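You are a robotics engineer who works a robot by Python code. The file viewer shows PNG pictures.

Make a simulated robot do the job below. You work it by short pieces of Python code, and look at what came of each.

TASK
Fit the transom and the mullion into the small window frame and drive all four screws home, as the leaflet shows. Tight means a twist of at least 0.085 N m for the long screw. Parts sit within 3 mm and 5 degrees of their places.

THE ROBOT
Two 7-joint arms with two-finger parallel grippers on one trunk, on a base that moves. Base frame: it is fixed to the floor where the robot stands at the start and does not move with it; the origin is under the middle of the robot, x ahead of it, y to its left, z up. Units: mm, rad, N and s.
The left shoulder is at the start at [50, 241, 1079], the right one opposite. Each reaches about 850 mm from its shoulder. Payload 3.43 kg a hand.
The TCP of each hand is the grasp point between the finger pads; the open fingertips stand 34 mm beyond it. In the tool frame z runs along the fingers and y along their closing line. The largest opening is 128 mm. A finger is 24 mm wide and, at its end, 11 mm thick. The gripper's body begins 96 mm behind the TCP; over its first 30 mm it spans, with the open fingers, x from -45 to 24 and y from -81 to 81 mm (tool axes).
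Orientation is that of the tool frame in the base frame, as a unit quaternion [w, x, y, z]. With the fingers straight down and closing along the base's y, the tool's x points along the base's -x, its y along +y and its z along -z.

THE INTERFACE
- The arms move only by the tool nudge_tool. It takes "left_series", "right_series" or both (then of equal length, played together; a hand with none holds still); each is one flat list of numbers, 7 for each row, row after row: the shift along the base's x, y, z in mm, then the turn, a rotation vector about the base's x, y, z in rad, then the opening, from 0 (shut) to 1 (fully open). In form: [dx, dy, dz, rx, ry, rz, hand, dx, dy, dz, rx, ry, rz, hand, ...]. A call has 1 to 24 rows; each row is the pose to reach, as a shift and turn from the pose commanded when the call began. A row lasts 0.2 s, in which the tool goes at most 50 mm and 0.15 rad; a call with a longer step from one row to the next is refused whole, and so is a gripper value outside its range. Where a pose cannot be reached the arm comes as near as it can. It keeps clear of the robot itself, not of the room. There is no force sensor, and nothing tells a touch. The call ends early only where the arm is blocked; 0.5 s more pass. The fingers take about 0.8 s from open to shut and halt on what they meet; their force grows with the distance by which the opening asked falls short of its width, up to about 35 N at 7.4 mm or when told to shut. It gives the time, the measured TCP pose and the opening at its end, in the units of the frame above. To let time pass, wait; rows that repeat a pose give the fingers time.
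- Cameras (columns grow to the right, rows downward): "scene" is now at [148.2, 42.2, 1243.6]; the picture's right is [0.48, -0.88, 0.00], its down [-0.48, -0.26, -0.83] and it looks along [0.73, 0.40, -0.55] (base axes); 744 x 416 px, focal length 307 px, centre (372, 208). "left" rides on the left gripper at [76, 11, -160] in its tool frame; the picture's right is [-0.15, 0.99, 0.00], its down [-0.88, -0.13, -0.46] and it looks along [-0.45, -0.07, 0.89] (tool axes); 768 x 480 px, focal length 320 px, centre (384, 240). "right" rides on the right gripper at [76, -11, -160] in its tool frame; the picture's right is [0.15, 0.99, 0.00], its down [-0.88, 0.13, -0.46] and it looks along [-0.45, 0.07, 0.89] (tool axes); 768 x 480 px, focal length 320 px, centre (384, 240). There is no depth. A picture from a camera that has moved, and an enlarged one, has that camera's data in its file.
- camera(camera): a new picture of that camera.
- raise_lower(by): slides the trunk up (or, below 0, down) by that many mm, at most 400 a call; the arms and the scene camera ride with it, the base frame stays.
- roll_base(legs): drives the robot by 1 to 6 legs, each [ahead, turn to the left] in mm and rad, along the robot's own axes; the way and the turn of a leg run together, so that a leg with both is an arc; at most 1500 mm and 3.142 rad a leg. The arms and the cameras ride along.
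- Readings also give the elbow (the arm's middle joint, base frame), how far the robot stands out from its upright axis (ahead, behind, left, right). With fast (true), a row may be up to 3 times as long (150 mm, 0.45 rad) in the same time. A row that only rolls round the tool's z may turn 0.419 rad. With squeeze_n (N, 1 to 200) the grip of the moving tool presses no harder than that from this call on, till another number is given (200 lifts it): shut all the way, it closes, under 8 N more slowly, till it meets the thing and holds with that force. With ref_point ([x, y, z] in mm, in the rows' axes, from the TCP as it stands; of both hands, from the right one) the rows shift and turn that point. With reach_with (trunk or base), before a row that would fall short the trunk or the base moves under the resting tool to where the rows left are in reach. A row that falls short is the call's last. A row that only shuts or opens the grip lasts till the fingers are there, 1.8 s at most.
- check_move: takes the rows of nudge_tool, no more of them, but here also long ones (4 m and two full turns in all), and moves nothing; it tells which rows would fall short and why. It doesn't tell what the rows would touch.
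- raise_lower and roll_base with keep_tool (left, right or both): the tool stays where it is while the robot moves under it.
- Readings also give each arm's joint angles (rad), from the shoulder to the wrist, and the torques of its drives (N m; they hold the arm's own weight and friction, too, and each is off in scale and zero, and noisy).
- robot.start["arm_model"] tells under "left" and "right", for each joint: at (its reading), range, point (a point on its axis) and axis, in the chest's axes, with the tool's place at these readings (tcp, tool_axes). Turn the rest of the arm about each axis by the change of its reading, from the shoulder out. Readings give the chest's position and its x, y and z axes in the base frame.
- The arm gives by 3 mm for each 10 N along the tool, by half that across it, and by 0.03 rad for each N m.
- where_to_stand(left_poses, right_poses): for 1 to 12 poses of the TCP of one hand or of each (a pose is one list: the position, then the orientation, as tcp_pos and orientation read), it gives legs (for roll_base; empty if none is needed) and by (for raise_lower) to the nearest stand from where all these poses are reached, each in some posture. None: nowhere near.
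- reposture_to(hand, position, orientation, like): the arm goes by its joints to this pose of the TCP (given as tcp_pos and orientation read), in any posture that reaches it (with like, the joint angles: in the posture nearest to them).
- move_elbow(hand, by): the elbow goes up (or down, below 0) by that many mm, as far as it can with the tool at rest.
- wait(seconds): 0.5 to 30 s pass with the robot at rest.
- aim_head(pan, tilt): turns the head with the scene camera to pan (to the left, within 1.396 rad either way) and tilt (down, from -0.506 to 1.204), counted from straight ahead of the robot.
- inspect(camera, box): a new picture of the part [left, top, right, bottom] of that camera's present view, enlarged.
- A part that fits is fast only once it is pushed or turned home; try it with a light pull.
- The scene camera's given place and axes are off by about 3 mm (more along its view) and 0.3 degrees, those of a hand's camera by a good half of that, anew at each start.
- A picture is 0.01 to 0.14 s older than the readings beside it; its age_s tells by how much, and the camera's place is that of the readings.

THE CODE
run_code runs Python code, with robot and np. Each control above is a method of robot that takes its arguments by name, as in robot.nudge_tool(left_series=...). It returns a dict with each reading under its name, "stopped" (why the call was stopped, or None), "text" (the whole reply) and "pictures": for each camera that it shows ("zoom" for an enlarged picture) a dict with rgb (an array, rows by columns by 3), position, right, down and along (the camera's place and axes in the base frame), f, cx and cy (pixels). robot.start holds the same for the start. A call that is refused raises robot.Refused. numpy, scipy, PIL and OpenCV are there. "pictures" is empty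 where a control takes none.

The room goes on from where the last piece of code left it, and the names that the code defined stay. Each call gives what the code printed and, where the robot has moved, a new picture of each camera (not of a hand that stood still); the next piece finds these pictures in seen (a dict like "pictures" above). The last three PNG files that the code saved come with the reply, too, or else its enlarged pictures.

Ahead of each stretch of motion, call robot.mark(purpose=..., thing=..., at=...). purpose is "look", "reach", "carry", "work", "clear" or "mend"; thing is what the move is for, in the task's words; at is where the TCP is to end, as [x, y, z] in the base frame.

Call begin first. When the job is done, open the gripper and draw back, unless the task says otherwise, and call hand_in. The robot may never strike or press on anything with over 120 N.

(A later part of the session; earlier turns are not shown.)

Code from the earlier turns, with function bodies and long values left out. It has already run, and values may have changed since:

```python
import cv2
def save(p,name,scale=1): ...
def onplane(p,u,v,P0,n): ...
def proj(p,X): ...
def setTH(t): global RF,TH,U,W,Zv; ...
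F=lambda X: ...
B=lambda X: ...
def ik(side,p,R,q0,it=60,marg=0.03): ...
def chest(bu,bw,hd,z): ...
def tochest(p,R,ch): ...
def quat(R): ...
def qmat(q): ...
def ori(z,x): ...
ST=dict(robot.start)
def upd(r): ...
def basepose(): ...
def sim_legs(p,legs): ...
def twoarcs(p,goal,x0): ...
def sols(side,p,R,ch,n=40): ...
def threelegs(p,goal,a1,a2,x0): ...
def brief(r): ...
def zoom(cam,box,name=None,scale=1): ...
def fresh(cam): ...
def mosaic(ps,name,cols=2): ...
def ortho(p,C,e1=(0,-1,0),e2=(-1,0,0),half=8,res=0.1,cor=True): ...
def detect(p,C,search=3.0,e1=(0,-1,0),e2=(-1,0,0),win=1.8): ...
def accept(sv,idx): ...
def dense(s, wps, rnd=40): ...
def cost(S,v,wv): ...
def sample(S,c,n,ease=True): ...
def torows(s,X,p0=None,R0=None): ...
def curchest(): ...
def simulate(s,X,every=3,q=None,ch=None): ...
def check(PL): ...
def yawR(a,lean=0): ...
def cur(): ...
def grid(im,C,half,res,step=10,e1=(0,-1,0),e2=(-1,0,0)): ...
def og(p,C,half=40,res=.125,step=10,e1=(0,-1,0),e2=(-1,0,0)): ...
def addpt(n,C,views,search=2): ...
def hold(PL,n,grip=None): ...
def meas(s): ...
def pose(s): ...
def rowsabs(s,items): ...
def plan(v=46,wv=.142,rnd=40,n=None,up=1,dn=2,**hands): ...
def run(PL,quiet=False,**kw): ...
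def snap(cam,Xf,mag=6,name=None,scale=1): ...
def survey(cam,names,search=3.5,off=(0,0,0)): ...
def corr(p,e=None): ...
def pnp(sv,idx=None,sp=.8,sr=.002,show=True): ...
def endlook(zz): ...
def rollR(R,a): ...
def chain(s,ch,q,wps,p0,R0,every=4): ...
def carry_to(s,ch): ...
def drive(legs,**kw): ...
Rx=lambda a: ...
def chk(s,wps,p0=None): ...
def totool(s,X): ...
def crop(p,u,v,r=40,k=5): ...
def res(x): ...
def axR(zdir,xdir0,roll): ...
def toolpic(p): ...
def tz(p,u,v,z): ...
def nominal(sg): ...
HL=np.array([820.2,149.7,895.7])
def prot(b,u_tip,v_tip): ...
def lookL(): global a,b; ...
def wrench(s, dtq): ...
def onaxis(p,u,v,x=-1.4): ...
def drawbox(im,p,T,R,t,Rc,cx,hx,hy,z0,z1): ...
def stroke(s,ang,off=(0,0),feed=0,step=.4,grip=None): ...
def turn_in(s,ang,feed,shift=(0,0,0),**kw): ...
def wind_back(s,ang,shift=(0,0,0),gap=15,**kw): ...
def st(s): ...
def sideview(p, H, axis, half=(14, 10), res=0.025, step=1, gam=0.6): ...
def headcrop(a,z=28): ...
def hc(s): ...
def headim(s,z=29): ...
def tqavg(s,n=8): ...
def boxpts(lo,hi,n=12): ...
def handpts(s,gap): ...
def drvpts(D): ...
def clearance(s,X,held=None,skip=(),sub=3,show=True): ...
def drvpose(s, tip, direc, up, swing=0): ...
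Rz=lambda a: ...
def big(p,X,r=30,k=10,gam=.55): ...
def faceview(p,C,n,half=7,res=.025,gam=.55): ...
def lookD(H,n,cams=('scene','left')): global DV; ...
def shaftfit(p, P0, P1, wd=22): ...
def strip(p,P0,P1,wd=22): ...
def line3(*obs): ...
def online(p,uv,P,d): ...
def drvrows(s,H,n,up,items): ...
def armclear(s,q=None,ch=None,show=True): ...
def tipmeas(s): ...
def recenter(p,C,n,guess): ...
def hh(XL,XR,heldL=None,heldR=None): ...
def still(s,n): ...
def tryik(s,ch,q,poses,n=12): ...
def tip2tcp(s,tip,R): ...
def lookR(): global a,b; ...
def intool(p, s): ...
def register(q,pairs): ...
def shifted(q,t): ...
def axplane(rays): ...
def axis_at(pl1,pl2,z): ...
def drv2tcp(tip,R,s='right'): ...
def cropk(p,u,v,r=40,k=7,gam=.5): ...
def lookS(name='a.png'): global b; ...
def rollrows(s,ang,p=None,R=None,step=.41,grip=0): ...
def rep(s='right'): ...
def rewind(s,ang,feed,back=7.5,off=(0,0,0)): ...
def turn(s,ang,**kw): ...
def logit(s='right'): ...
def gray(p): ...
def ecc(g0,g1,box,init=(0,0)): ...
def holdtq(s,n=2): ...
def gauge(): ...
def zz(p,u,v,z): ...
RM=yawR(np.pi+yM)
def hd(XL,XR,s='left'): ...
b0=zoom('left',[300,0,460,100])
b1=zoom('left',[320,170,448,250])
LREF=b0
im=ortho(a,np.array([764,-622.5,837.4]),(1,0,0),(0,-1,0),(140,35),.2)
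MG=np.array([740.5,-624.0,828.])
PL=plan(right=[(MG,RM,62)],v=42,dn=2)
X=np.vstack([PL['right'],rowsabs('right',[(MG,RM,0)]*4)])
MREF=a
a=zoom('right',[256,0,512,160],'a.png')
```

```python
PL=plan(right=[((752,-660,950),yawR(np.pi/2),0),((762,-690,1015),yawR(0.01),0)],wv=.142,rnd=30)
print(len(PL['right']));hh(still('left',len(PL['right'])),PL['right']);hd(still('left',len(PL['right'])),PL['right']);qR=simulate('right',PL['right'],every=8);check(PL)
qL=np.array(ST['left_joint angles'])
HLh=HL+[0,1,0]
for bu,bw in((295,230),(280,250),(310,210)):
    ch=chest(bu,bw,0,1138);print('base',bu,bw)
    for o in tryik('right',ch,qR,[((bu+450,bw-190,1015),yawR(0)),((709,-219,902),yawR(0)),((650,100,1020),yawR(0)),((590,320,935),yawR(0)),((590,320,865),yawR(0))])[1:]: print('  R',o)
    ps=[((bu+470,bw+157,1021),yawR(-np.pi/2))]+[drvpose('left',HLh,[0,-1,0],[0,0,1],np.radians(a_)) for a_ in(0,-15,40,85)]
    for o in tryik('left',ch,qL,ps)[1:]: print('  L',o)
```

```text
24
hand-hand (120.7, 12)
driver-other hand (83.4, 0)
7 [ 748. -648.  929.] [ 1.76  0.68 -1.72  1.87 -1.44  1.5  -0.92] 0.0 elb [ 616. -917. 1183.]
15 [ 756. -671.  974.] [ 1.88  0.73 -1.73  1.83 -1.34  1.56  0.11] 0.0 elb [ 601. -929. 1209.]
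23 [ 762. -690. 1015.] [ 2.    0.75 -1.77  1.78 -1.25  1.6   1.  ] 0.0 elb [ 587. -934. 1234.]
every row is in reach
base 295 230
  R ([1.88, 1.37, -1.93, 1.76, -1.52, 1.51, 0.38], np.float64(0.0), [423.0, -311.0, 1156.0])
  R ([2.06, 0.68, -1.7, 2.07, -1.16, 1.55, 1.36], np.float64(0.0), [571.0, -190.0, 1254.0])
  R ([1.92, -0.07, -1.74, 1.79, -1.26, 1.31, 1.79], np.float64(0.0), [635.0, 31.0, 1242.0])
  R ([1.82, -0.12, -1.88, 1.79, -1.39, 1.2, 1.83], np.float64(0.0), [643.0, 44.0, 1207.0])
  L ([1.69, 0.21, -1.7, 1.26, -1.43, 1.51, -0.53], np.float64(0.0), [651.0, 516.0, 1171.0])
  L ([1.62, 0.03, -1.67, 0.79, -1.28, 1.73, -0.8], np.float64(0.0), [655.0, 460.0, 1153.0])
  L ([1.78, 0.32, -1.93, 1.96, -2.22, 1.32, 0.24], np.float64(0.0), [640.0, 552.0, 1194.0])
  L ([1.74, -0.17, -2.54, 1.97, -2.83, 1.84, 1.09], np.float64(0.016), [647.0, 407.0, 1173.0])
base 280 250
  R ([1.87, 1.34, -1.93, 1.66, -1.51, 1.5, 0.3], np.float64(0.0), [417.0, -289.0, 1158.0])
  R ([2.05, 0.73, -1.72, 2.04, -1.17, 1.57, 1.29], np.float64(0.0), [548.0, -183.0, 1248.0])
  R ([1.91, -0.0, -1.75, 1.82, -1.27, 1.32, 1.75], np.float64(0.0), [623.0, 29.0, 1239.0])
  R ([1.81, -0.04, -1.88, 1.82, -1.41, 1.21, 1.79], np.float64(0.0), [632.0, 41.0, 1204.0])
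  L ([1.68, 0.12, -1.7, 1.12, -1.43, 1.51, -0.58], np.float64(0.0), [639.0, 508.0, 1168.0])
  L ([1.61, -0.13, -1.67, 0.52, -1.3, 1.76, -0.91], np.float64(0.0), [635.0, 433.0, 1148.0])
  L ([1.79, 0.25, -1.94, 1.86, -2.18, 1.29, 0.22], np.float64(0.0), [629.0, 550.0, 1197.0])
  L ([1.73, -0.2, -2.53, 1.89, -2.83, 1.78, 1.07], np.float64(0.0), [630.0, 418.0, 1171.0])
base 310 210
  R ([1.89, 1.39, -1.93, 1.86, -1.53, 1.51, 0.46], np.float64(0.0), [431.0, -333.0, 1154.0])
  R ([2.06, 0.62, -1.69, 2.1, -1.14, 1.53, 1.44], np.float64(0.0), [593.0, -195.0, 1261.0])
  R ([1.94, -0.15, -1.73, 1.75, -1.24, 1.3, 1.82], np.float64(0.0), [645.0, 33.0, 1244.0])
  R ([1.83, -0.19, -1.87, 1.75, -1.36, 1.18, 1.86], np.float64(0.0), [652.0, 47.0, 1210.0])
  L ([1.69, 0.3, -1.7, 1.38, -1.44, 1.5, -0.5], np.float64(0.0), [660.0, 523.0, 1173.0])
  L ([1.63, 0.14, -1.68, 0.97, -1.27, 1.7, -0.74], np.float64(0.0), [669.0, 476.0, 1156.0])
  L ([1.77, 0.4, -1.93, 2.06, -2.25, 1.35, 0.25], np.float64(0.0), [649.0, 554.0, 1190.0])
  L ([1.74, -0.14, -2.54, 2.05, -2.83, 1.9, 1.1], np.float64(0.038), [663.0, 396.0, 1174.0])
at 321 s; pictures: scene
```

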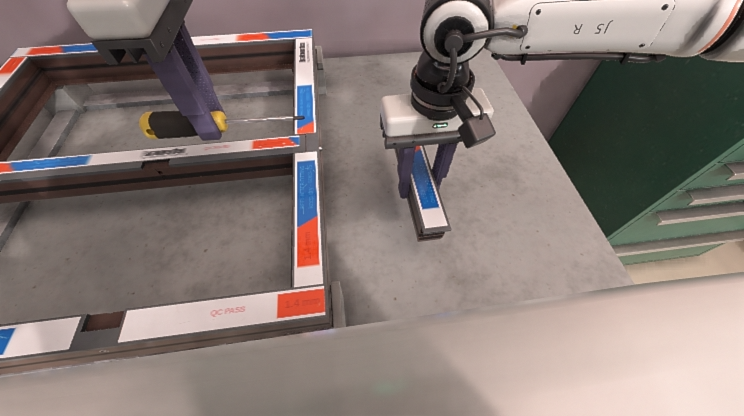

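```python
for k in('A0','A1_','RC','h2','s2','DV','dd','headL','hL','true_off'):
    v=globals()[k];print(k,type(v),(list(v.keys()) if isinstance(v,dict) else (np.shape(v) if np.size(v)>12 else v)))
ims=[]
for v in [globals()[k] for k in('A0','A1_','RC','h2','s2')]+list(DV.values()):
    if isinstance(v,dict) and 'rgb' in v:
        print(v.get('cam'),F(v['position']).round(0),v['f'])
        if v.get('cam')=='left': ims.append(faceview(v,HL+[0,4.1,0],(0,1,0)))
if ims: save(np.hstack(ims),'a.png')
```

```text
A0 <class 'dict'> ['scene', 'left']
A1_ <class 'dict'> ['scene', 'left']
RC <class 'list'> [{'position': array([ 623.3,  530.9, 1078.2]), 'right': array([0.85, 0.37, 0.37]), 'down': array([ 0.32, -0.93,  0.19]), 'along': array([ 0.42, -0.05, -0.91]), 'f': 852.5, 'cx': 341.3, 'cy': 266.7, 'age_s': 0.023, 'rgb': array([[[ 96,  91,  84],
        [ 95,  88,  83],
        [ 97,  89,  84],
        ...,
        [ 85,  78,  72],
        [ 95,  90,  83],
        [ 46,  42,  37]],

       [[ 96,  89,  84],
        [ 96,  89,  84],
        [ 96,  88,  84],
        ...,
        [ 96,  88,  82],
        [ 93,  87,  81],
        [ 44,  39,  35]],

       [[ 97,  90,  85],
        [ 97,  90,  85],
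        [ 98,  90,  86],
        ...,
        [102,  94,  88],
        [ 84,  77,  72],
        [ 36,  31,  28]],

       ...,

       [[ 35,  33,  32],
        [ 34,  31,  31],
        [ 35,  32,  32],
        ...,
        [ 69,  64,  61],
        [ 70,  64,  61],
        [ 69,  63,  61]],

       [[ 37,  33,  33],
        [ 36,  33,  33],
        [ 37,  33,  33],
        ...,
        [ 71,  65,  62],
        [ 71,  65,  61],
        [ 71,  65,  62]],

       [[ 39,  34,  34],
        [ 40,  36,  35],
        [ 38,  34,  34],
        ...,
        [ 71,  65,  61],
        [ 70,  64,  61],
        [ 70,  63,  59]]], shape=(480, 768, 3), dtype=uint8), 'cam': 'right'}, {'position': array([ 555.1,  511.1, 1031.3]), 'right': array([0.62, 0.3 , 0.73]), 'down': array([ 0.23, -0.95,  0.19]), 'along': array([ 0.75,  0.05, -0.66]), 'f': 852.5, 'cx': 341.3, 'cy': 266.7, 'age_s': 0.041, 'rgb': array([[[101,  95,  91],
        [100,  93,  90],
        [ 99,  92,  88],
        ...,
        [203, 188, 174],
        [204, 189, 175],
        [202, 188, 174]],

       [[ 99,  93,  89],
        [ 99,  92,  89],
        [ 98,  91,  88],
        ...,
        [204, 188, 175],
        [205, 190, 177],
        [205, 190, 177]],

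       [[ 99,  93,  89],
        [100,  93,  89],
        [ 98,  91,  87],
        ...,
        [206, 191, 178],
        [205, 189, 176],
        [206, 190, 177]],

       ...,

       [[ 38,  35,  34],
        [ 36,  34,  33],
        [ 36,  34,  34],
        ...,
        [122, 105, 107],
        [123, 106, 108],
        [122, 106, 108]],

       [[ 39,  36,  34],
        [ 37,  33,  33],
        [ 37,  33,  34],
        ...,
        [124, 107, 109],
        [124, 107, 110],
        [122, 105, 109]],

       [[ 40,  38,  35],
        [ 40,  37,  36],
        [ 40,  36,  37],
        ...,
        [123, 105, 108],
        [123, 106, 109],
        [122, 106, 108]]], shape=(480, 768, 3), dtype=uint8), 'cam': 'right'}, {'position': array([ 534.2,  505.6, 1000.1]), 'right': array([0.47, 0.26, 0.84]), 'down': array([ 0.2 , -0.96,  0.19]), 'along': array([ 0.86,  0.08, -0.51]), 'f': 852.5, 'cx': 341.3, 'cy': 266.7, 'age_s': 0.042, 'rgb': array([[[ 92,  86,  80],
        [ 93,  86,  81],
        [ 94,  87,  83],
        ...,
        [108,  97,  89],
        [103,  93,  85],
        [ 81,  73,  66]],

       [[ 92,  86,  81],
        [ 93,  87,  82],
        [ 93,  87,  83],
        ...,
        [107,  97,  88],
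        [ 93,  84,  76],
        [ 75,  67,  61]],

       [[ 91,  86,  81],
        [ 92,  86,  82],
        [ 92,  86,  82],
        ...,
        [103,  93,  84],
        [ 85,  76,  69],
        [ 76,  68,  62]],

       ...,

       [[ 32,  29,  30],
        [ 32,  29,  30],
        [ 32,  29,  29],
        ...,
        [111,  96,  99],
        [112,  97,  98],
        [113,  97,  98]],

       [[ 33,  30,  30],
        [ 34,  31,  31],
        [ 33,  30,  30],
        ...,
        [112,  96,  99],
        [112,  95,  98],
        [113,  96,  98]],

       [[ 35,  32,  31],
        [ 36,  33,  32],
        [ 36,  32,  33],
        ...,
        [113,  96,  99],
        [113,  95,  97],
        [113,  95,  97]]], shape=(480, 768, 3), dtype=uint8), 'cam': 'right'}, {'position': array([516.6, 501.2, 967.7]), 'right': array([0.31, 0.21, 0.93]), 'down': array([ 0.17, -0.97,  0.17]), 'along': array([ 0.94,  0.1 , -0.34]), 'f': 852.5, 'cx': 341.3, 'cy': 266.7, 'age_s': 0.043, 'rgb': array([[[ 94,  90,  85],
        [ 93,  89,  85],
        [ 92,  88,  83],
        ...,
        [209, 192, 179],
        [212, 194, 181],
        [211, 193, 179]],

       [[ 95,  90,  85],
        [ 94,  89,  84],
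        [ 93,  87,  82],
        ...,
        [210, 193, 180],
        [211, 194, 181],
        [210, 193, 178]],

       [[ 94,  89,  84],
        [ 94,  89,  84],
        [ 93,  87,  82],
        ...,
        [210, 194, 180],
        [210, 193, 179],
        [211, 195, 180]],

       ...,

       [[ 35,  33,  33],
        [ 37,  34,  34],
        [ 36,  34,  33],
        ...,
        [127, 110, 110],
        [127, 110, 111],
        [125, 111, 111]],

       [[ 37,  34,  34],
        [ 38,  34,  34],
        [ 36,  33,  33],
        ...,
        [126, 109, 109],
        [126, 110, 110],
        [125, 110, 111]],

       [[ 40,  36,  37],
        [ 40,  36,  36],
        [ 40,  35,  36],
        ...,
        [126, 110, 110],
        [127, 111, 112],
        [127, 111, 112]]], shape=(480, 768, 3), dtype=uint8), 'cam': 'right'}, {'position': array([508.8, 497.3, 933.1]), 'right': array([0.14, 0.16, 0.98]), 'down': array([ 0.14, -0.98,  0.14]), 'along': array([ 0.98,  0.11, -0.16]), 'f': 852.5, 'cx': 341.3, 'cy': 266.7, 'age_s': 0.027, 'rgb': array([[[ 78,  73,  68],
        [ 79,  74,  69],
        [ 80,  75,  70],
        ...,
        [140, 129, 126],
        [141, 131, 128],
        [145, 136, 132]],

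       [[ 77,  73,  68],
        [ 80,  75,  70],
        [ 78,  73,  69],
        ...,
        [139, 129, 125],
        [140, 130, 127],
        [142, 133, 129]],

       [[ 76,  72,  66],
        [ 77,  72,  68],
        [ 79,  73,  69],
        ...,
        [139, 130, 125],
        [140, 130, 126],
        [143, 132, 129]],

       ...,

       [[ 30,  26,  26],
        [ 31,  27,  28],
        [ 30,  27,  27],
        ...,
        [171, 159, 154],
        [170, 158, 153],
        [170, 158, 153]],

       [[ 31,  27,  28],
        [ 30,  27,  28],
        [ 32,  28,  29],
        ...,
        [171, 160, 155],
        [169, 158, 153],
        [171, 159, 155]],

       [[ 34,  29,  30],
        [ 33,  30,  30],
        [ 33,  31,  31],
        ...,
        [170, 160, 155],
        [169, 159, 154],
        [169, 158, 153]]], shape=(480, 768, 3), dtype=uint8), 'cam': 'right'}]
h2 <class 'dict'> ['position', 'right', 'down', 'along', 'f', 'cx', 'cy', 'age_s', 'rgb', 'cam']
s2 <class 'dict'> ['position', 'right', 'down', 'along', 'f', 'cx', 'cy', 'age_s', 'rgb', 'cam']
DV <class 'dict'> ['scene', 'left']
dd <class 'numpy.ndarray'> [-0.96  0.03 -0.3 ]
headL <class 'numpy.ndarray'> [820.2 153.7 895.7]
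hL <class 'dict'> ['position', 'right', 'down', 'along', 'f', 'cx', 'cy', 'age_s', 'rgb', 'cam']
true_off <class 'numpy.ndarray'> [ 2.9 14.1  2.6]
left [ 674.  548. 1017.] 1918.1
scene [ 422.  229. 1272.] 1842.0
scene [ 422.  229. 1271.] 1842.0
left [ 674.  548. 1017.] 1918.1
at 321 s; pictures: a.png
```

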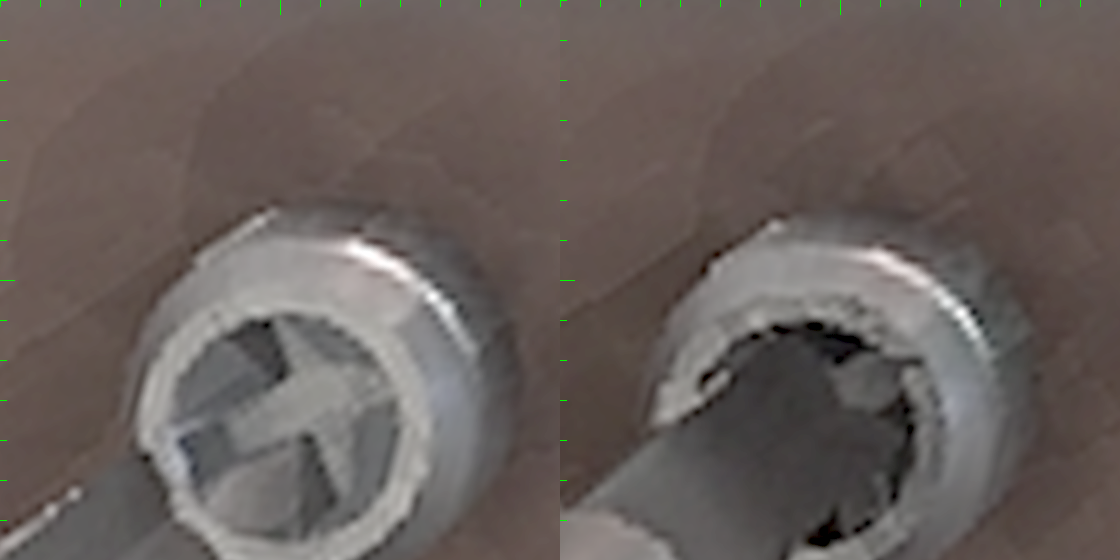

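```python
for bu,bw,hd_ in((305,228,-.06),(290,240,-.05),(318,212,-.07)):
    ch=chest(bu,bw,hd_,1138);print('base',bu,bw)
    print('  R',tryik('right',ch,qR,[((bu+450,bw-190,1015),yawR(0)),((709,-219,902),yawR(0)),((650,100,1020),yawR(0)),((590,320,935),yawR(0)),((590,320,865),yawR(0))])[-1])
    ps=[((bu+470,bw+157,1021),yawR(-np.pi/2))]+[drvpose('left',HLh,[0,-1,0],[0,0,1],np.radians(a_)) for a_ in(0,-22,55)]
    for o in tryik('left',ch,qL,ps)[2:]: print('  L',o)
r=run(PL,quiet=True);print(ST['right_finger_gap'],meas('right')[0],ST['right_joint angles'])
a=zoom('right',[256,0,512,160]);print(ecc(gray(MREF),gray(a),(370,300,560,470)))
T,R=meas('right');b=snap('scene',T+[-135,0,-10],5,'b.png')
```

```text
base 305 228
  R ([1.83, -0.19, -1.87, 1.76, -1.37, 1.19, 1.81], np.float64(0.0), [637.0, 43.0, 1209.0])
  L ([1.6, 0.08, -1.67, 0.75, -1.22, 1.81, -0.82], np.float64(0.0), [680.0, 453.0, 1146.0])
  L ([1.74, 0.32, -2.07, 2.16, -2.58, 1.54, 0.55], np.float64(0.0), [670.0, 530.0, 1179.0])
base 290 240
  R ([1.81, -0.13, -1.87, 1.77, -1.39, 1.2, 1.78], np.float64(0.0), [628.0, 40.0, 1205.0])
  L ([1.59, -0.08, -1.68, 0.47, -1.25, 1.86, -0.95], np.float64(0.0), [657.0, 420.0, 1142.0])
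  L ([1.75, 0.28, -2.07, 2.07, -2.56, 1.49, 0.53], np.float64(0.0), [655.0, 531.0, 1183.0])
base 318 212
  R ([1.84, -0.26, -1.87, 1.73, -1.35, 1.18, 1.83], np.float64(0.0), [643.0, 45.0, 1211.0])
  L ([1.61, 0.2, -1.68, 0.94, -1.2, 1.78, -0.75], np.float64(0.0), [694.0, 471.0, 1149.0])
  L ([1.72, 0.39, -2.07, 2.24, -2.62, 1.58, 0.55], np.float64(0.0), [683.0, 530.0, 1173.0])
39.7 [ 760.28 -690.14 1014.9 ] [1.998, 0.744, -1.772, 1.778, -1.248, 1.602, 1.007]
(np.float32(-0.005218506), np.float32(-0.1723938), 0.9711720354874389)
at 326 s; pictures: scene, right, b.png
```

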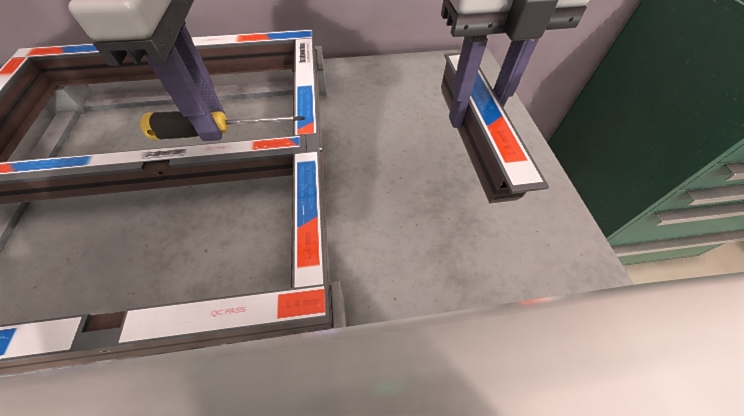

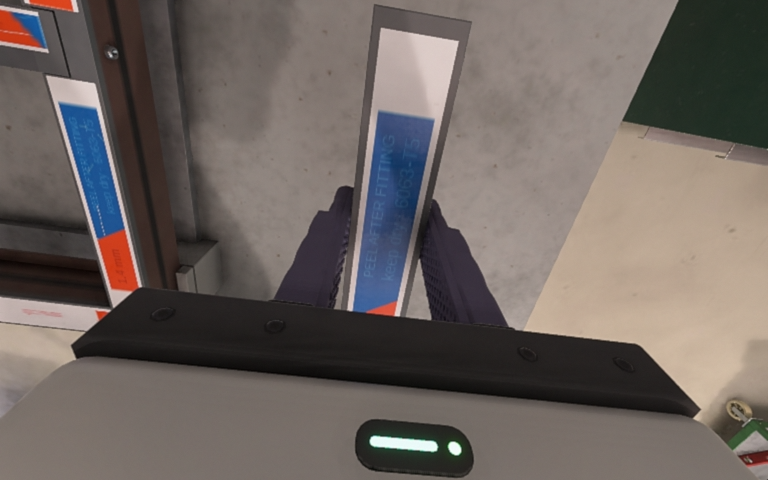

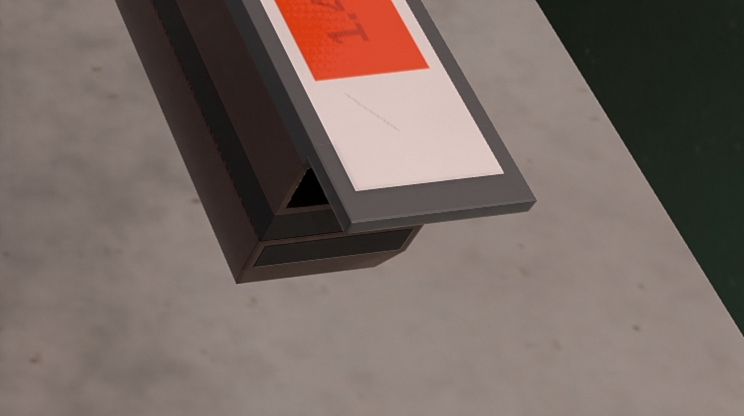

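```python
zt_=T[2]+8.5
c1=zz(b,352,222,zt_);c2=zz(b,536,201,zt_);print(c1,c2)
Pn=lambda u,v: F(onplane(corr(b),u,v,B(c1),W)).round(1)
print('tab bottom',Pn(346,233),'root',Pn(307,160),'body foot',Pn(238,283))
print('short end in tool',tz(a,355,12,-8.7),tz(a,648,65,-8.7),'tape',tz(a,374.5,84,-8.7),tz(a,607,124,-8.7))
goal=np.array([303,228,-.06]);bp=np.array(basepose())
legs=threelegs(bp,goal,-160,145,[1.5,700,-1.5]);print(legs)
robot.mark(purpose='carry',thing='screwdriver',at=B([820,272,917]).tolist())
r=drive(legs)
```

```text
[ 609.7 -671.6 1023.4] [ 610.  -710.8 1023.4]
tab bottom [ 609.5 -671.6 1020. ] root [ 629.8 -671.6 1018.5] body foot [ 629.3 -671.6  973. ]
short end in tool [ 99.7  -19.82  -8.7 ] [99.74 19.28 -8.7 ] tape [ 92.33 -16.2   -8.7 ] [92.46 15.59 -8.7 ]
[[-160.0, 1.563120719883287], [741.5944342695658, 0.0], [145.0, -1.6319429539645929]]
t 338.2 stopped None base [280.48 245.16  -0.01] chest z 1139.8 out [548.0, 280.0, 462.0, 503.0]
left tcp [ 754.75  390.34 1020.4 ] z [0.003, 0.002, -1.0] x [-0.062, -0.998, -0.002] gap 23.4 elb [ 591.08  638.39 1220.9 ]
   q [1.883, 0.599, -1.627, 1.635, -1.309, 1.674, -0.578] tq [13.29, -0.29, 5.76, -1.38, 0.06, 0.03, -0.01]
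right tcp [ 725.3    45.77 1015.2 ] z [-0.0, -0.002, -1.0] x [1.0, -0.012, -0.0] gap 39.7 elb [ 543.96 -196.54 1237.6 ]
   q [2.012, 0.742, -1.791, 1.777, -1.239, 1.593, 1.0] tq [14.12, -0.7, 7.41, -2.04, 0.13, -0.03, -0.1]
at 338 s; pictures: scene, right, left
```

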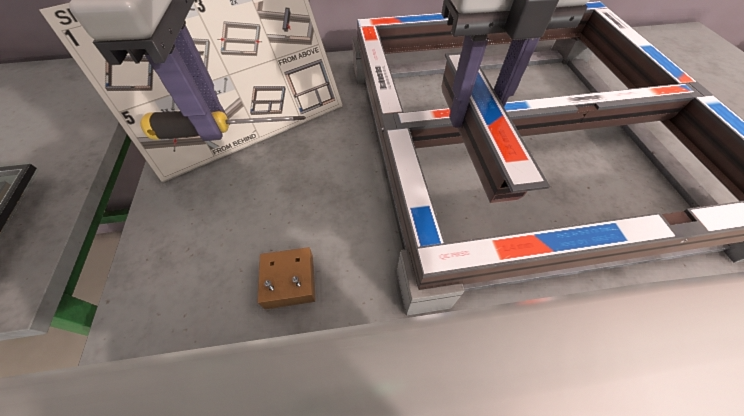

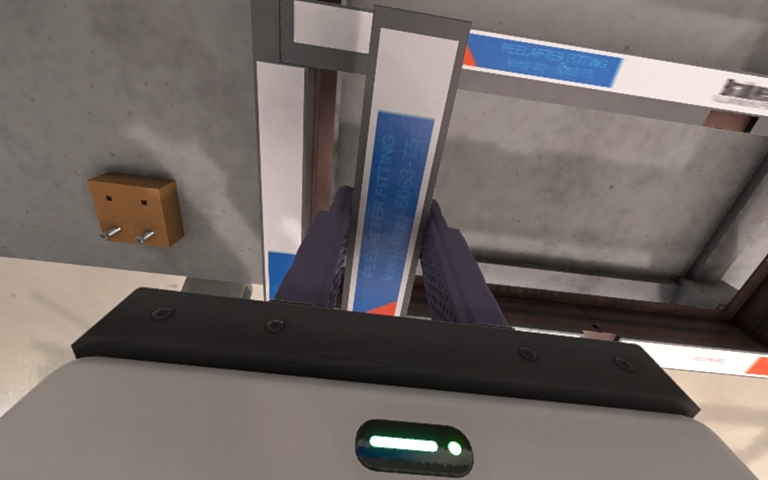

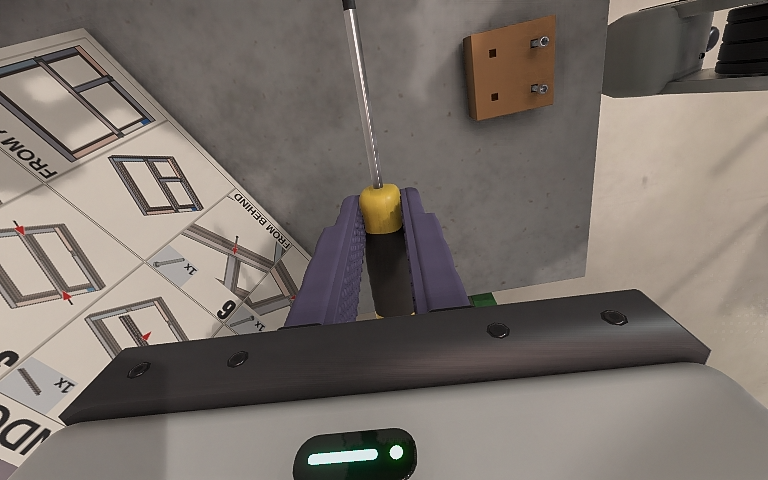

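```python
r=drive([[28,-0.05]])
b0=zoom('left',[300,0,460,100]);b1_=zoom('left',[320,170,448,250]);print(ecc(gray(LREF),gray(b0),(200,10,290,200)))
T,R=meas('left');Rf=RF.T@R
s1=snap('scene',T+Rf@np.array([60,0,22]),5);s2_=snap('scene',T+Rf@np.array([-30,0,22]),5)
mosaic([b1,b1_],'a.png');save(s1,'b.png');save(s2_,'c.png')
g2=(ST['left_finger_gap']+1.6)/2
print([proj(intool(s1,'left'),np.array(x)).round(1) for x in([11.94,g2+11,31],[118,0,22],[18,0,22])])
```

```text
t 339.5 stopped None base [307.37 243.8   -0.06] chest z 1140.3 out [548.0, 280.0, 462.0, 503.0]
left tcp [ 788.06  366.29 1020.2 ] z [0.004, 0.001, -1.0] x [-0.114, -0.993, -0.001] gap 23.4 elb [ 640.03  621.56 1218.6 ]
   q [1.883, 0.599, -1.627, 1.635, -1.307, 1.676, -0.578] tq [13.25, -0.17, 6.04, -1.07, -0.01, -0.07, 0.02]
right tcp [ 742.15   23.48 1016.7 ] z [-0.002, -0.002, -1.0] x [0.998, -0.062, -0.002] gap 39.7 elb [ 550.4  -205.91 1240.8 ]
   q [2.012, 0.742, -1.791, 1.777, -1.239, 1.593, 1.0] tq [13.93, -0.31, 7.41, -1.59, 0.03, -0.05, -0.08]
(np.float32(0.8688202), np.float32(-0.5086107), 0.7399197450740673)
[array([181.4, 308.9]), array([594.1, 195.2]), array([206.9, 217.6])]
at 339 s; pictures: scene, right, left, a.png, b.png, c.png
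```

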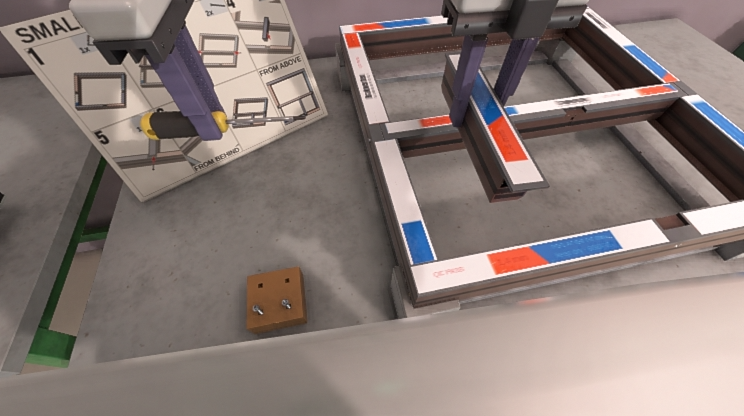

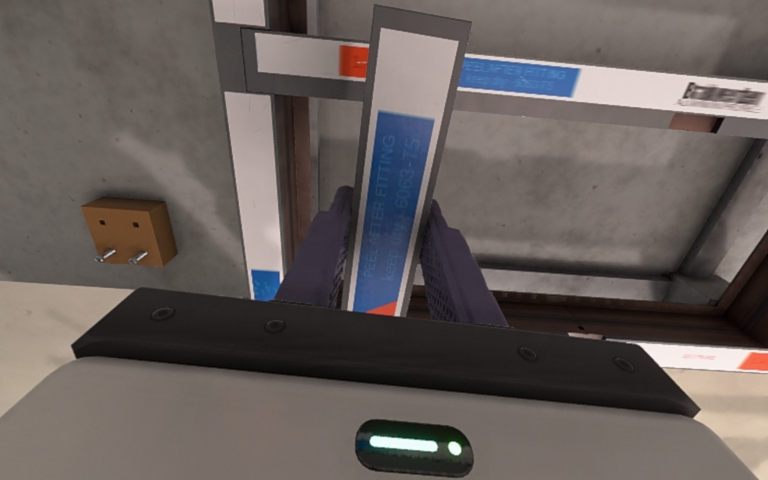

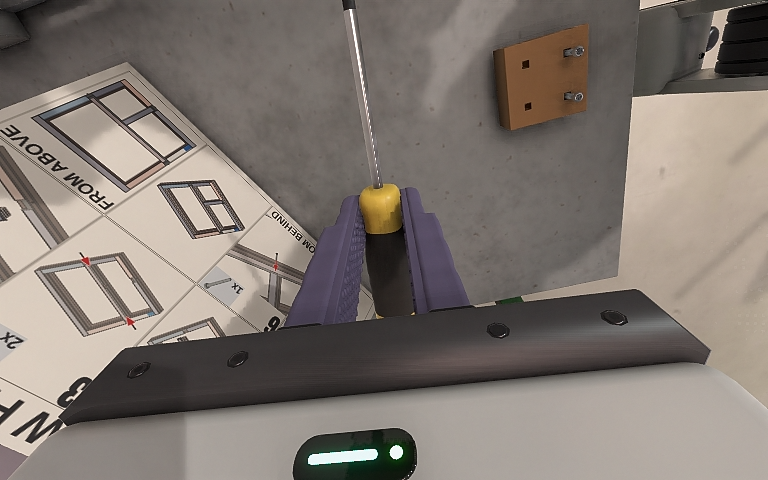

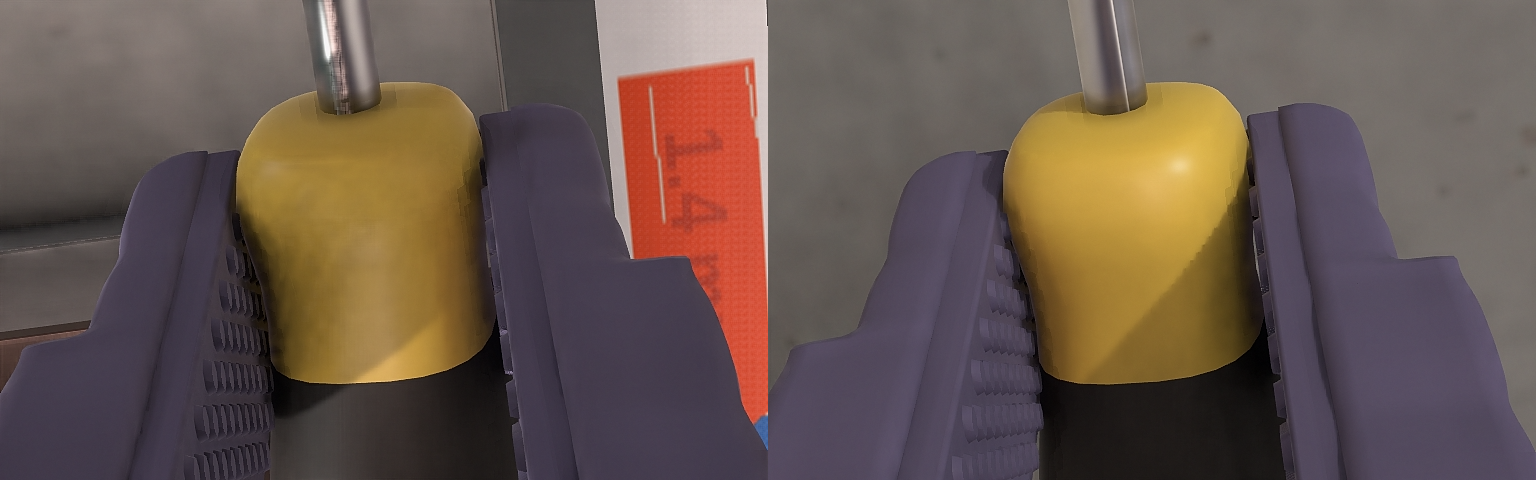

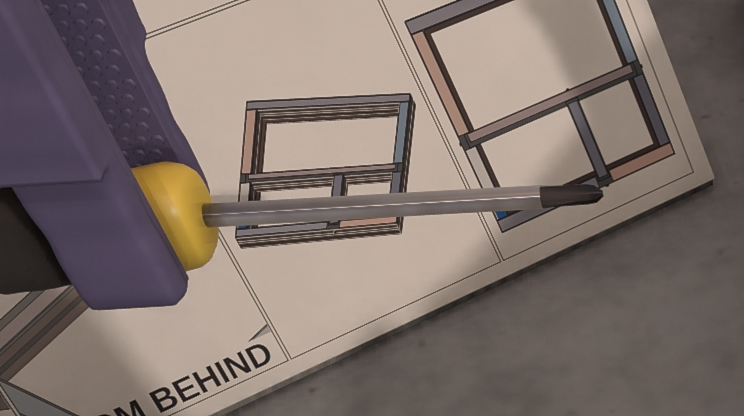

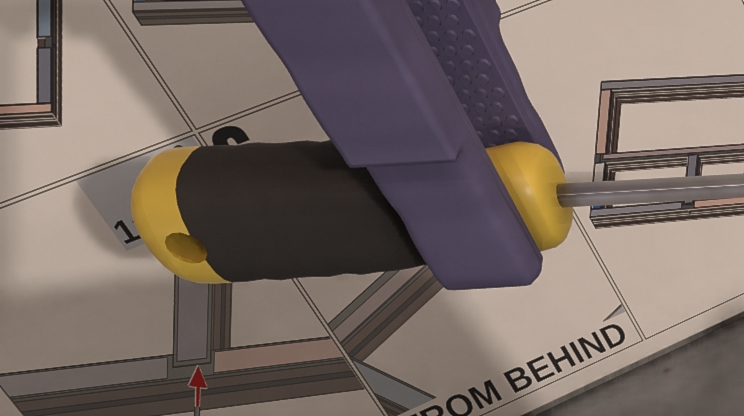

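```python
print(tz(b0,249,45,21.7),tz(b1_,346,108,21.7))
ys=tz(b0,249,45,21.7);yr=tz(b1_,346,108,21.7);dv=(ys-yr)/np.linalg.norm(ys-yr)
DRV={'left':{'tip':ys+dv*15.7,'dir':dv}};print(DRV)
HH=HL+[0,4.1,0]
p1,R1=drvpose('left',HH+[0,10,0],[0,-1,0],[0,0,1],np.radians(-20))
PL=plan(left=[(p1+[0,14,8],R1,0),(p1,R1,0)],v=30,wv=.1,rnd=15,dn=2)
clearance('left',PL['left'],held=drvpts(DRV['left']));hh(PL['left'],still('right',len(PL['left'])));simulate('left',PL['left']);check(PL)
r=run(PL)
def lookLS(name='a.png'):
    global a,b
    b=snap('scene',HH+[0,10,0]);a=snap('right',HH+[0,20,0])
    ub=proj(corr(b),B(HH+[0,8,0]));ua=proj(corr(a),B(HH+[0,8,0]))
    mosaic([cropk(b,*ub,64,5),cropk(a,*ua,106,3)[:636,:636].copy() if False else cv2.resize(cropk(a,*ua,107,3),(640,640))],name);print('head px scene',proj(corr(b),B(HH)).round(1),'right',proj(corr(a),B(HH)).round(1),'tip meas',tipmeas('left').round(1))
lookLS();save(a,'b.png')
```

```text
[105.07   1.42  21.7 ] [17.63 -0.34 21.7 ]
{'left': {'tip': array([120.76,   1.73,  21.7 ]), 'dir': array([1.  , 0.02, 0.  ])}}
left clearance {('held', 'left'): (10.8, 6)}
hand-hand (125.4, 6)
2 [808. 332. 971.] [ 1.76  0.41 -1.67  1.33 -1.25  1.69 -0.63] 0.0 elb [ 666.  568. 1194.]
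5 [827. 292. 921.] [ 1.63  0.16 -1.7   0.89 -1.2   1.76 -0.74] 0.0 elb [ 683.  491. 1157.]
6 [827. 285. 916.] [ 1.62  0.14 -1.7   0.87 -1.2   1.75 -0.74] 0.0 elb [ 683.  484. 1154.]
every row is in reach
t 341.3 stopped None base [307.78 243.78  -0.06] chest z 1140.3 out [655.0, 280.0, 329.0, 503.0]
left tcp [828.58 285.36 917.7 ] z [-0.344, -0.001, -0.939] x [0.02, -1.0, -0.006] gap 23.4 elb [ 682.63  481.5  1150.6 ]
   q [1.62, 0.133, -1.688, 0.862, -1.211, 1.765, -0.744] tq [16.35, 0.65, 4.48, -0.47, 0.32, 0.22, -0.04]
right tcp [ 742.56   23.46 1016.5 ] z [-0.002, -0.002, -1.0] x [0.998, -0.062, -0.002] gap 39.7 elb [ 550.4  -205.91 1240.8 ]
   q [2.012, 0.742, -1.791, 1.777, -1.239, 1.593, 1.0] tq [13.47, -0.11, 7.34, -1.92, 0.08, -0.01, -0.12]
  > left joints allow a turn about the tool's z of: [2.269, -3.84]
left meas-cmd [1.61 0.79 1.37] [-0.66  2.19  1.27]
head px scene [405.2 201.6] right [545.4 258.2] tip meas [821.9 164.6 897.2]
at 341 s; pictures: scene, left, a.png, b.png
```

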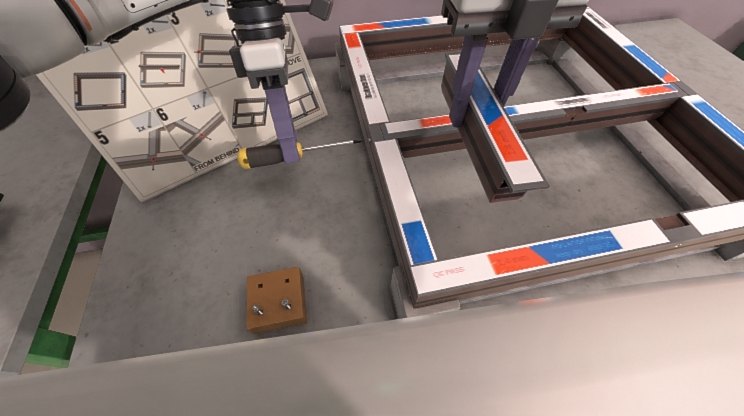

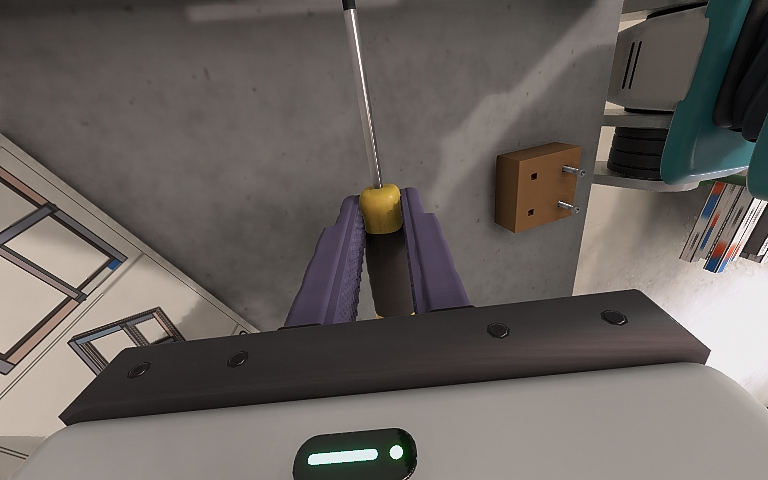

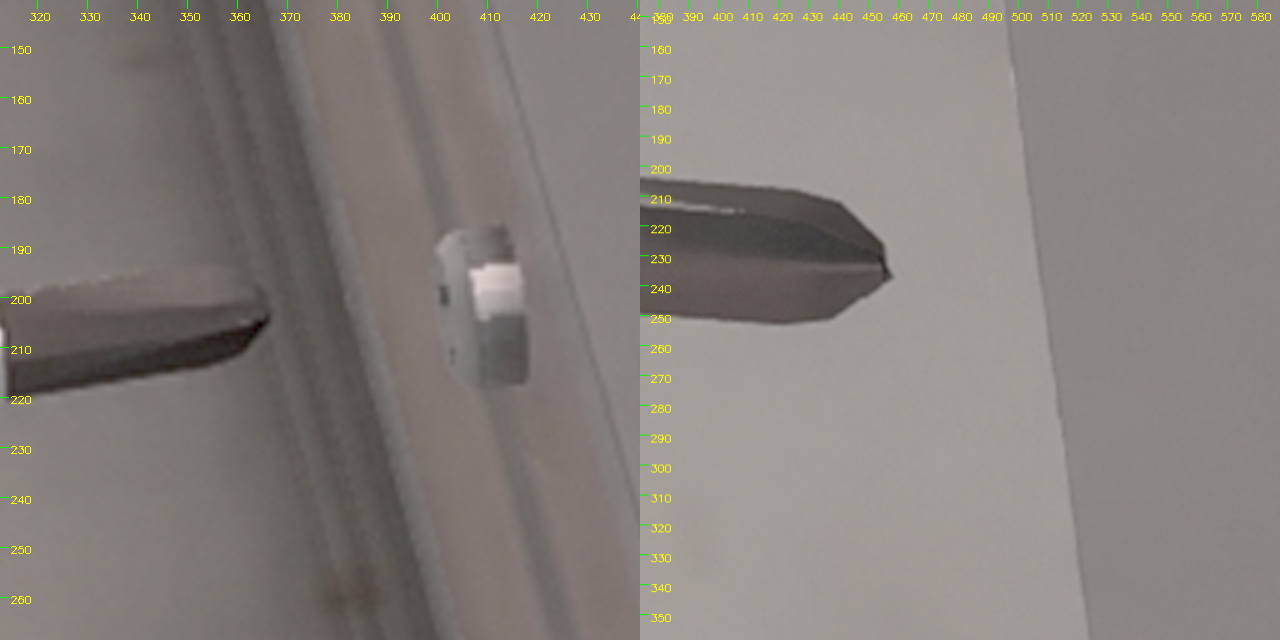

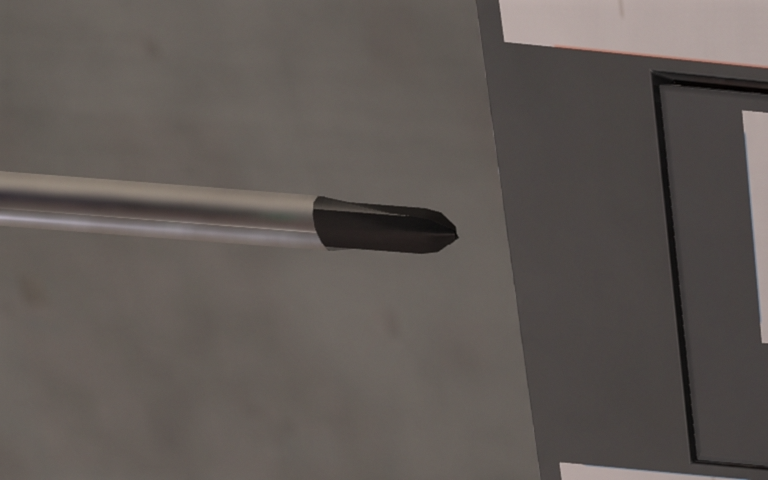

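```python
n1_=zz(a,652,71,911.6);n2_=zz(a,692,463,911.6);tR=zz(a,457,234,896);print(n1_,n2_,tR,'edge',zz(a,510,260,911.6))
du=(n1_[0]+n2_[0])/2-tR[0]
hS=F(onplane(corr(b),403.5,202.3,B(HH),U));tS=F(onplane(corr(b),366,203,B(HH-[du,0,0]),U));print('head',hS,'tip',tS,'offset',hS-tS)
```

```text
[840.3 131.8 911.6] [799.  131.7 911.6] [822.  164.4 896. ] edge [819.6 151.1 911.6]
head [820.2  154.28 895.5 ] tip [822.55 164.73 895.04] offset [ -2.35 -10.44   0.47]
at 341 s; pictures: none, as the robot has not moved
```

```python
OFF=np.array([-2.3,0,.5]);SW=np.radians(-20)
def drow(s,H,n,up,items): return run({s:drvrows(s,H,n,up,items)},quiet=True)
robot.mark(purpose='work',thing='left side screw',at=B(drvpose('left',HH,[0,-1,0],[0,0,1],np.radians(50))[0]).tolist())
drow('left',HH,[0,1,0],[0,0,1],[(OFF+[0,4.5,0],SW),(OFF+[0,1.0,0],SW)]);lookLS()
```

```text
head px scene [405.1 201.6] right [543.4 257.5] tip meas [819.7 154.2 898. ]
at 342 s; pictures: scene, left, a.png
```

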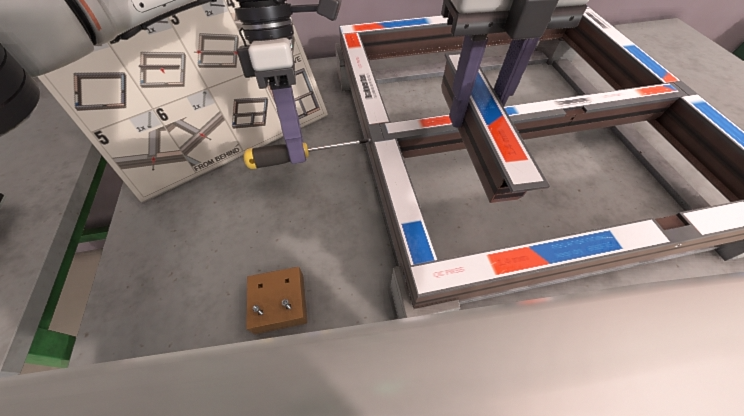

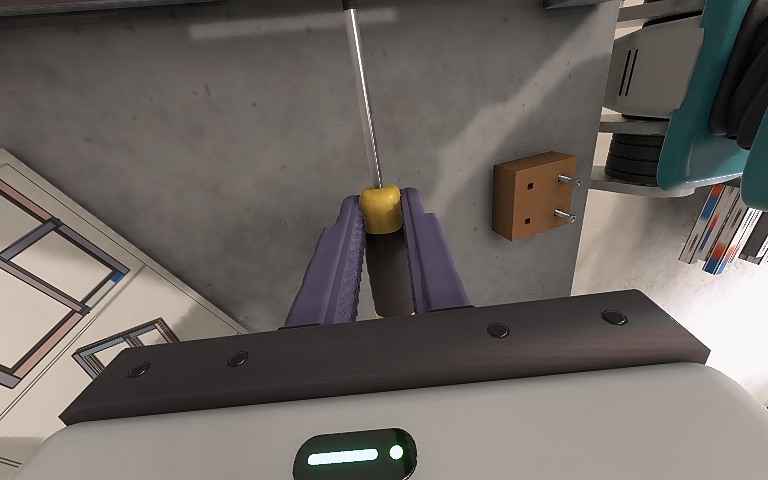

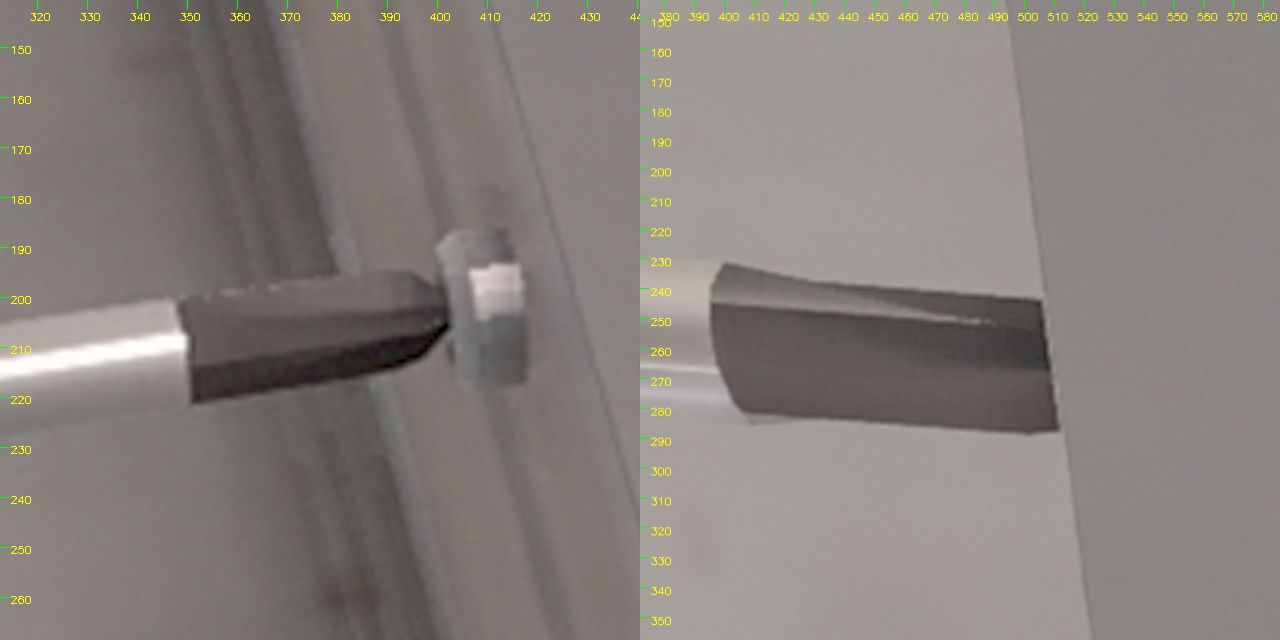

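```python
OFF=OFF+[.6,0,-.6];tq0=np.array(ST['left_joint torques'])
drow('left',HH,[0,1,0],[0,0,1],[(OFF+[0,-3,0],SW),(OFF+[0,-7.5,0],SW)]);lookLS();print(wrench('left',np.array(ST['left_joint torques'])-tq0),ST['left_finger_gap'])
LB=[b]
```

```text
head px scene [408.8 201.4] right [546.7 252.5] tip meas [819.3 152.1 896.4]
[ 1.01 -7.11 -2.32] 23.5
at 343 s; pictures: scene, a.png
```

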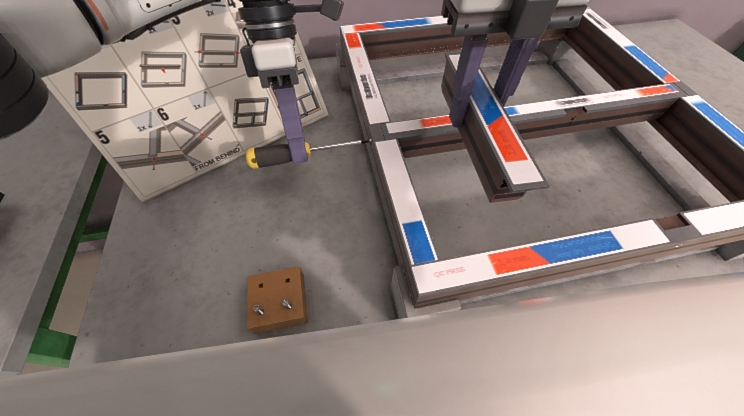

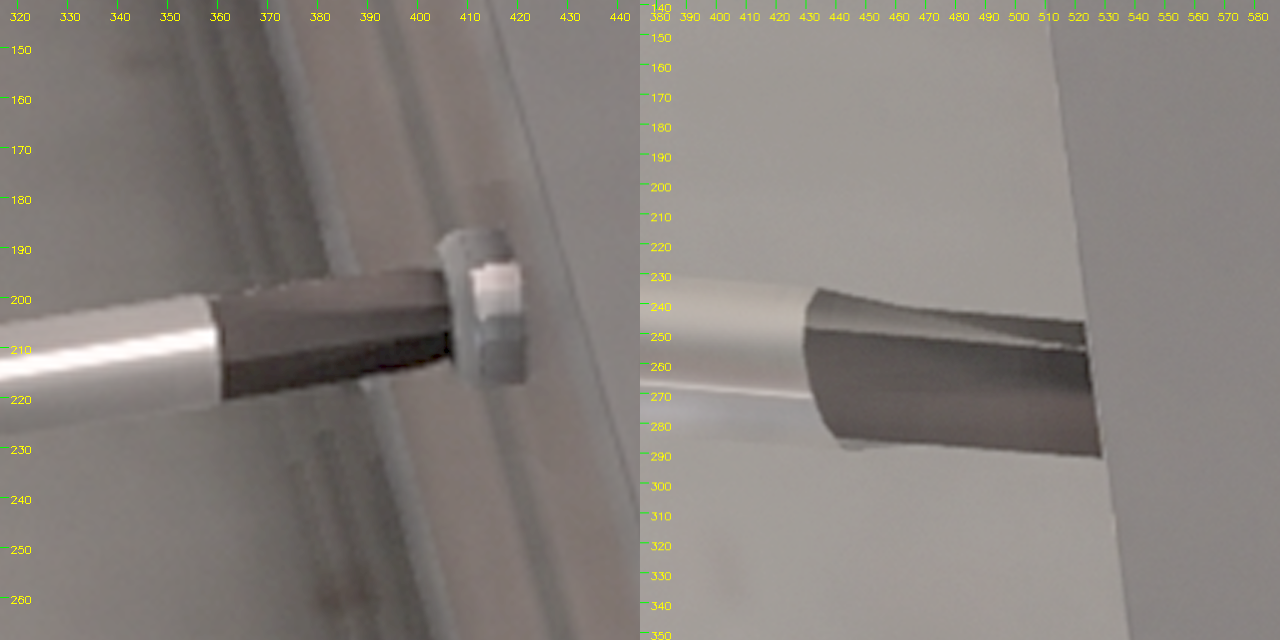

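```python
drow('left',HH,[0,1,0],[0,0,1],[(OFF+[0,-7.5,0],np.radians(a_)) for a_ in(-23,-26)]);lookLS();print(ST['left_joint angles'],ST['left_finger_gap'])
LB.append(b)
```

```text
head px scene [407.7 201.4] right [543.8 258. ] tip meas [819.7 152.4 897.7]
[1.583, -0.037, -1.689, 0.534, -1.189, 1.894, -0.881] 23.6
at 343 s; pictures: scene, left, a.png
```

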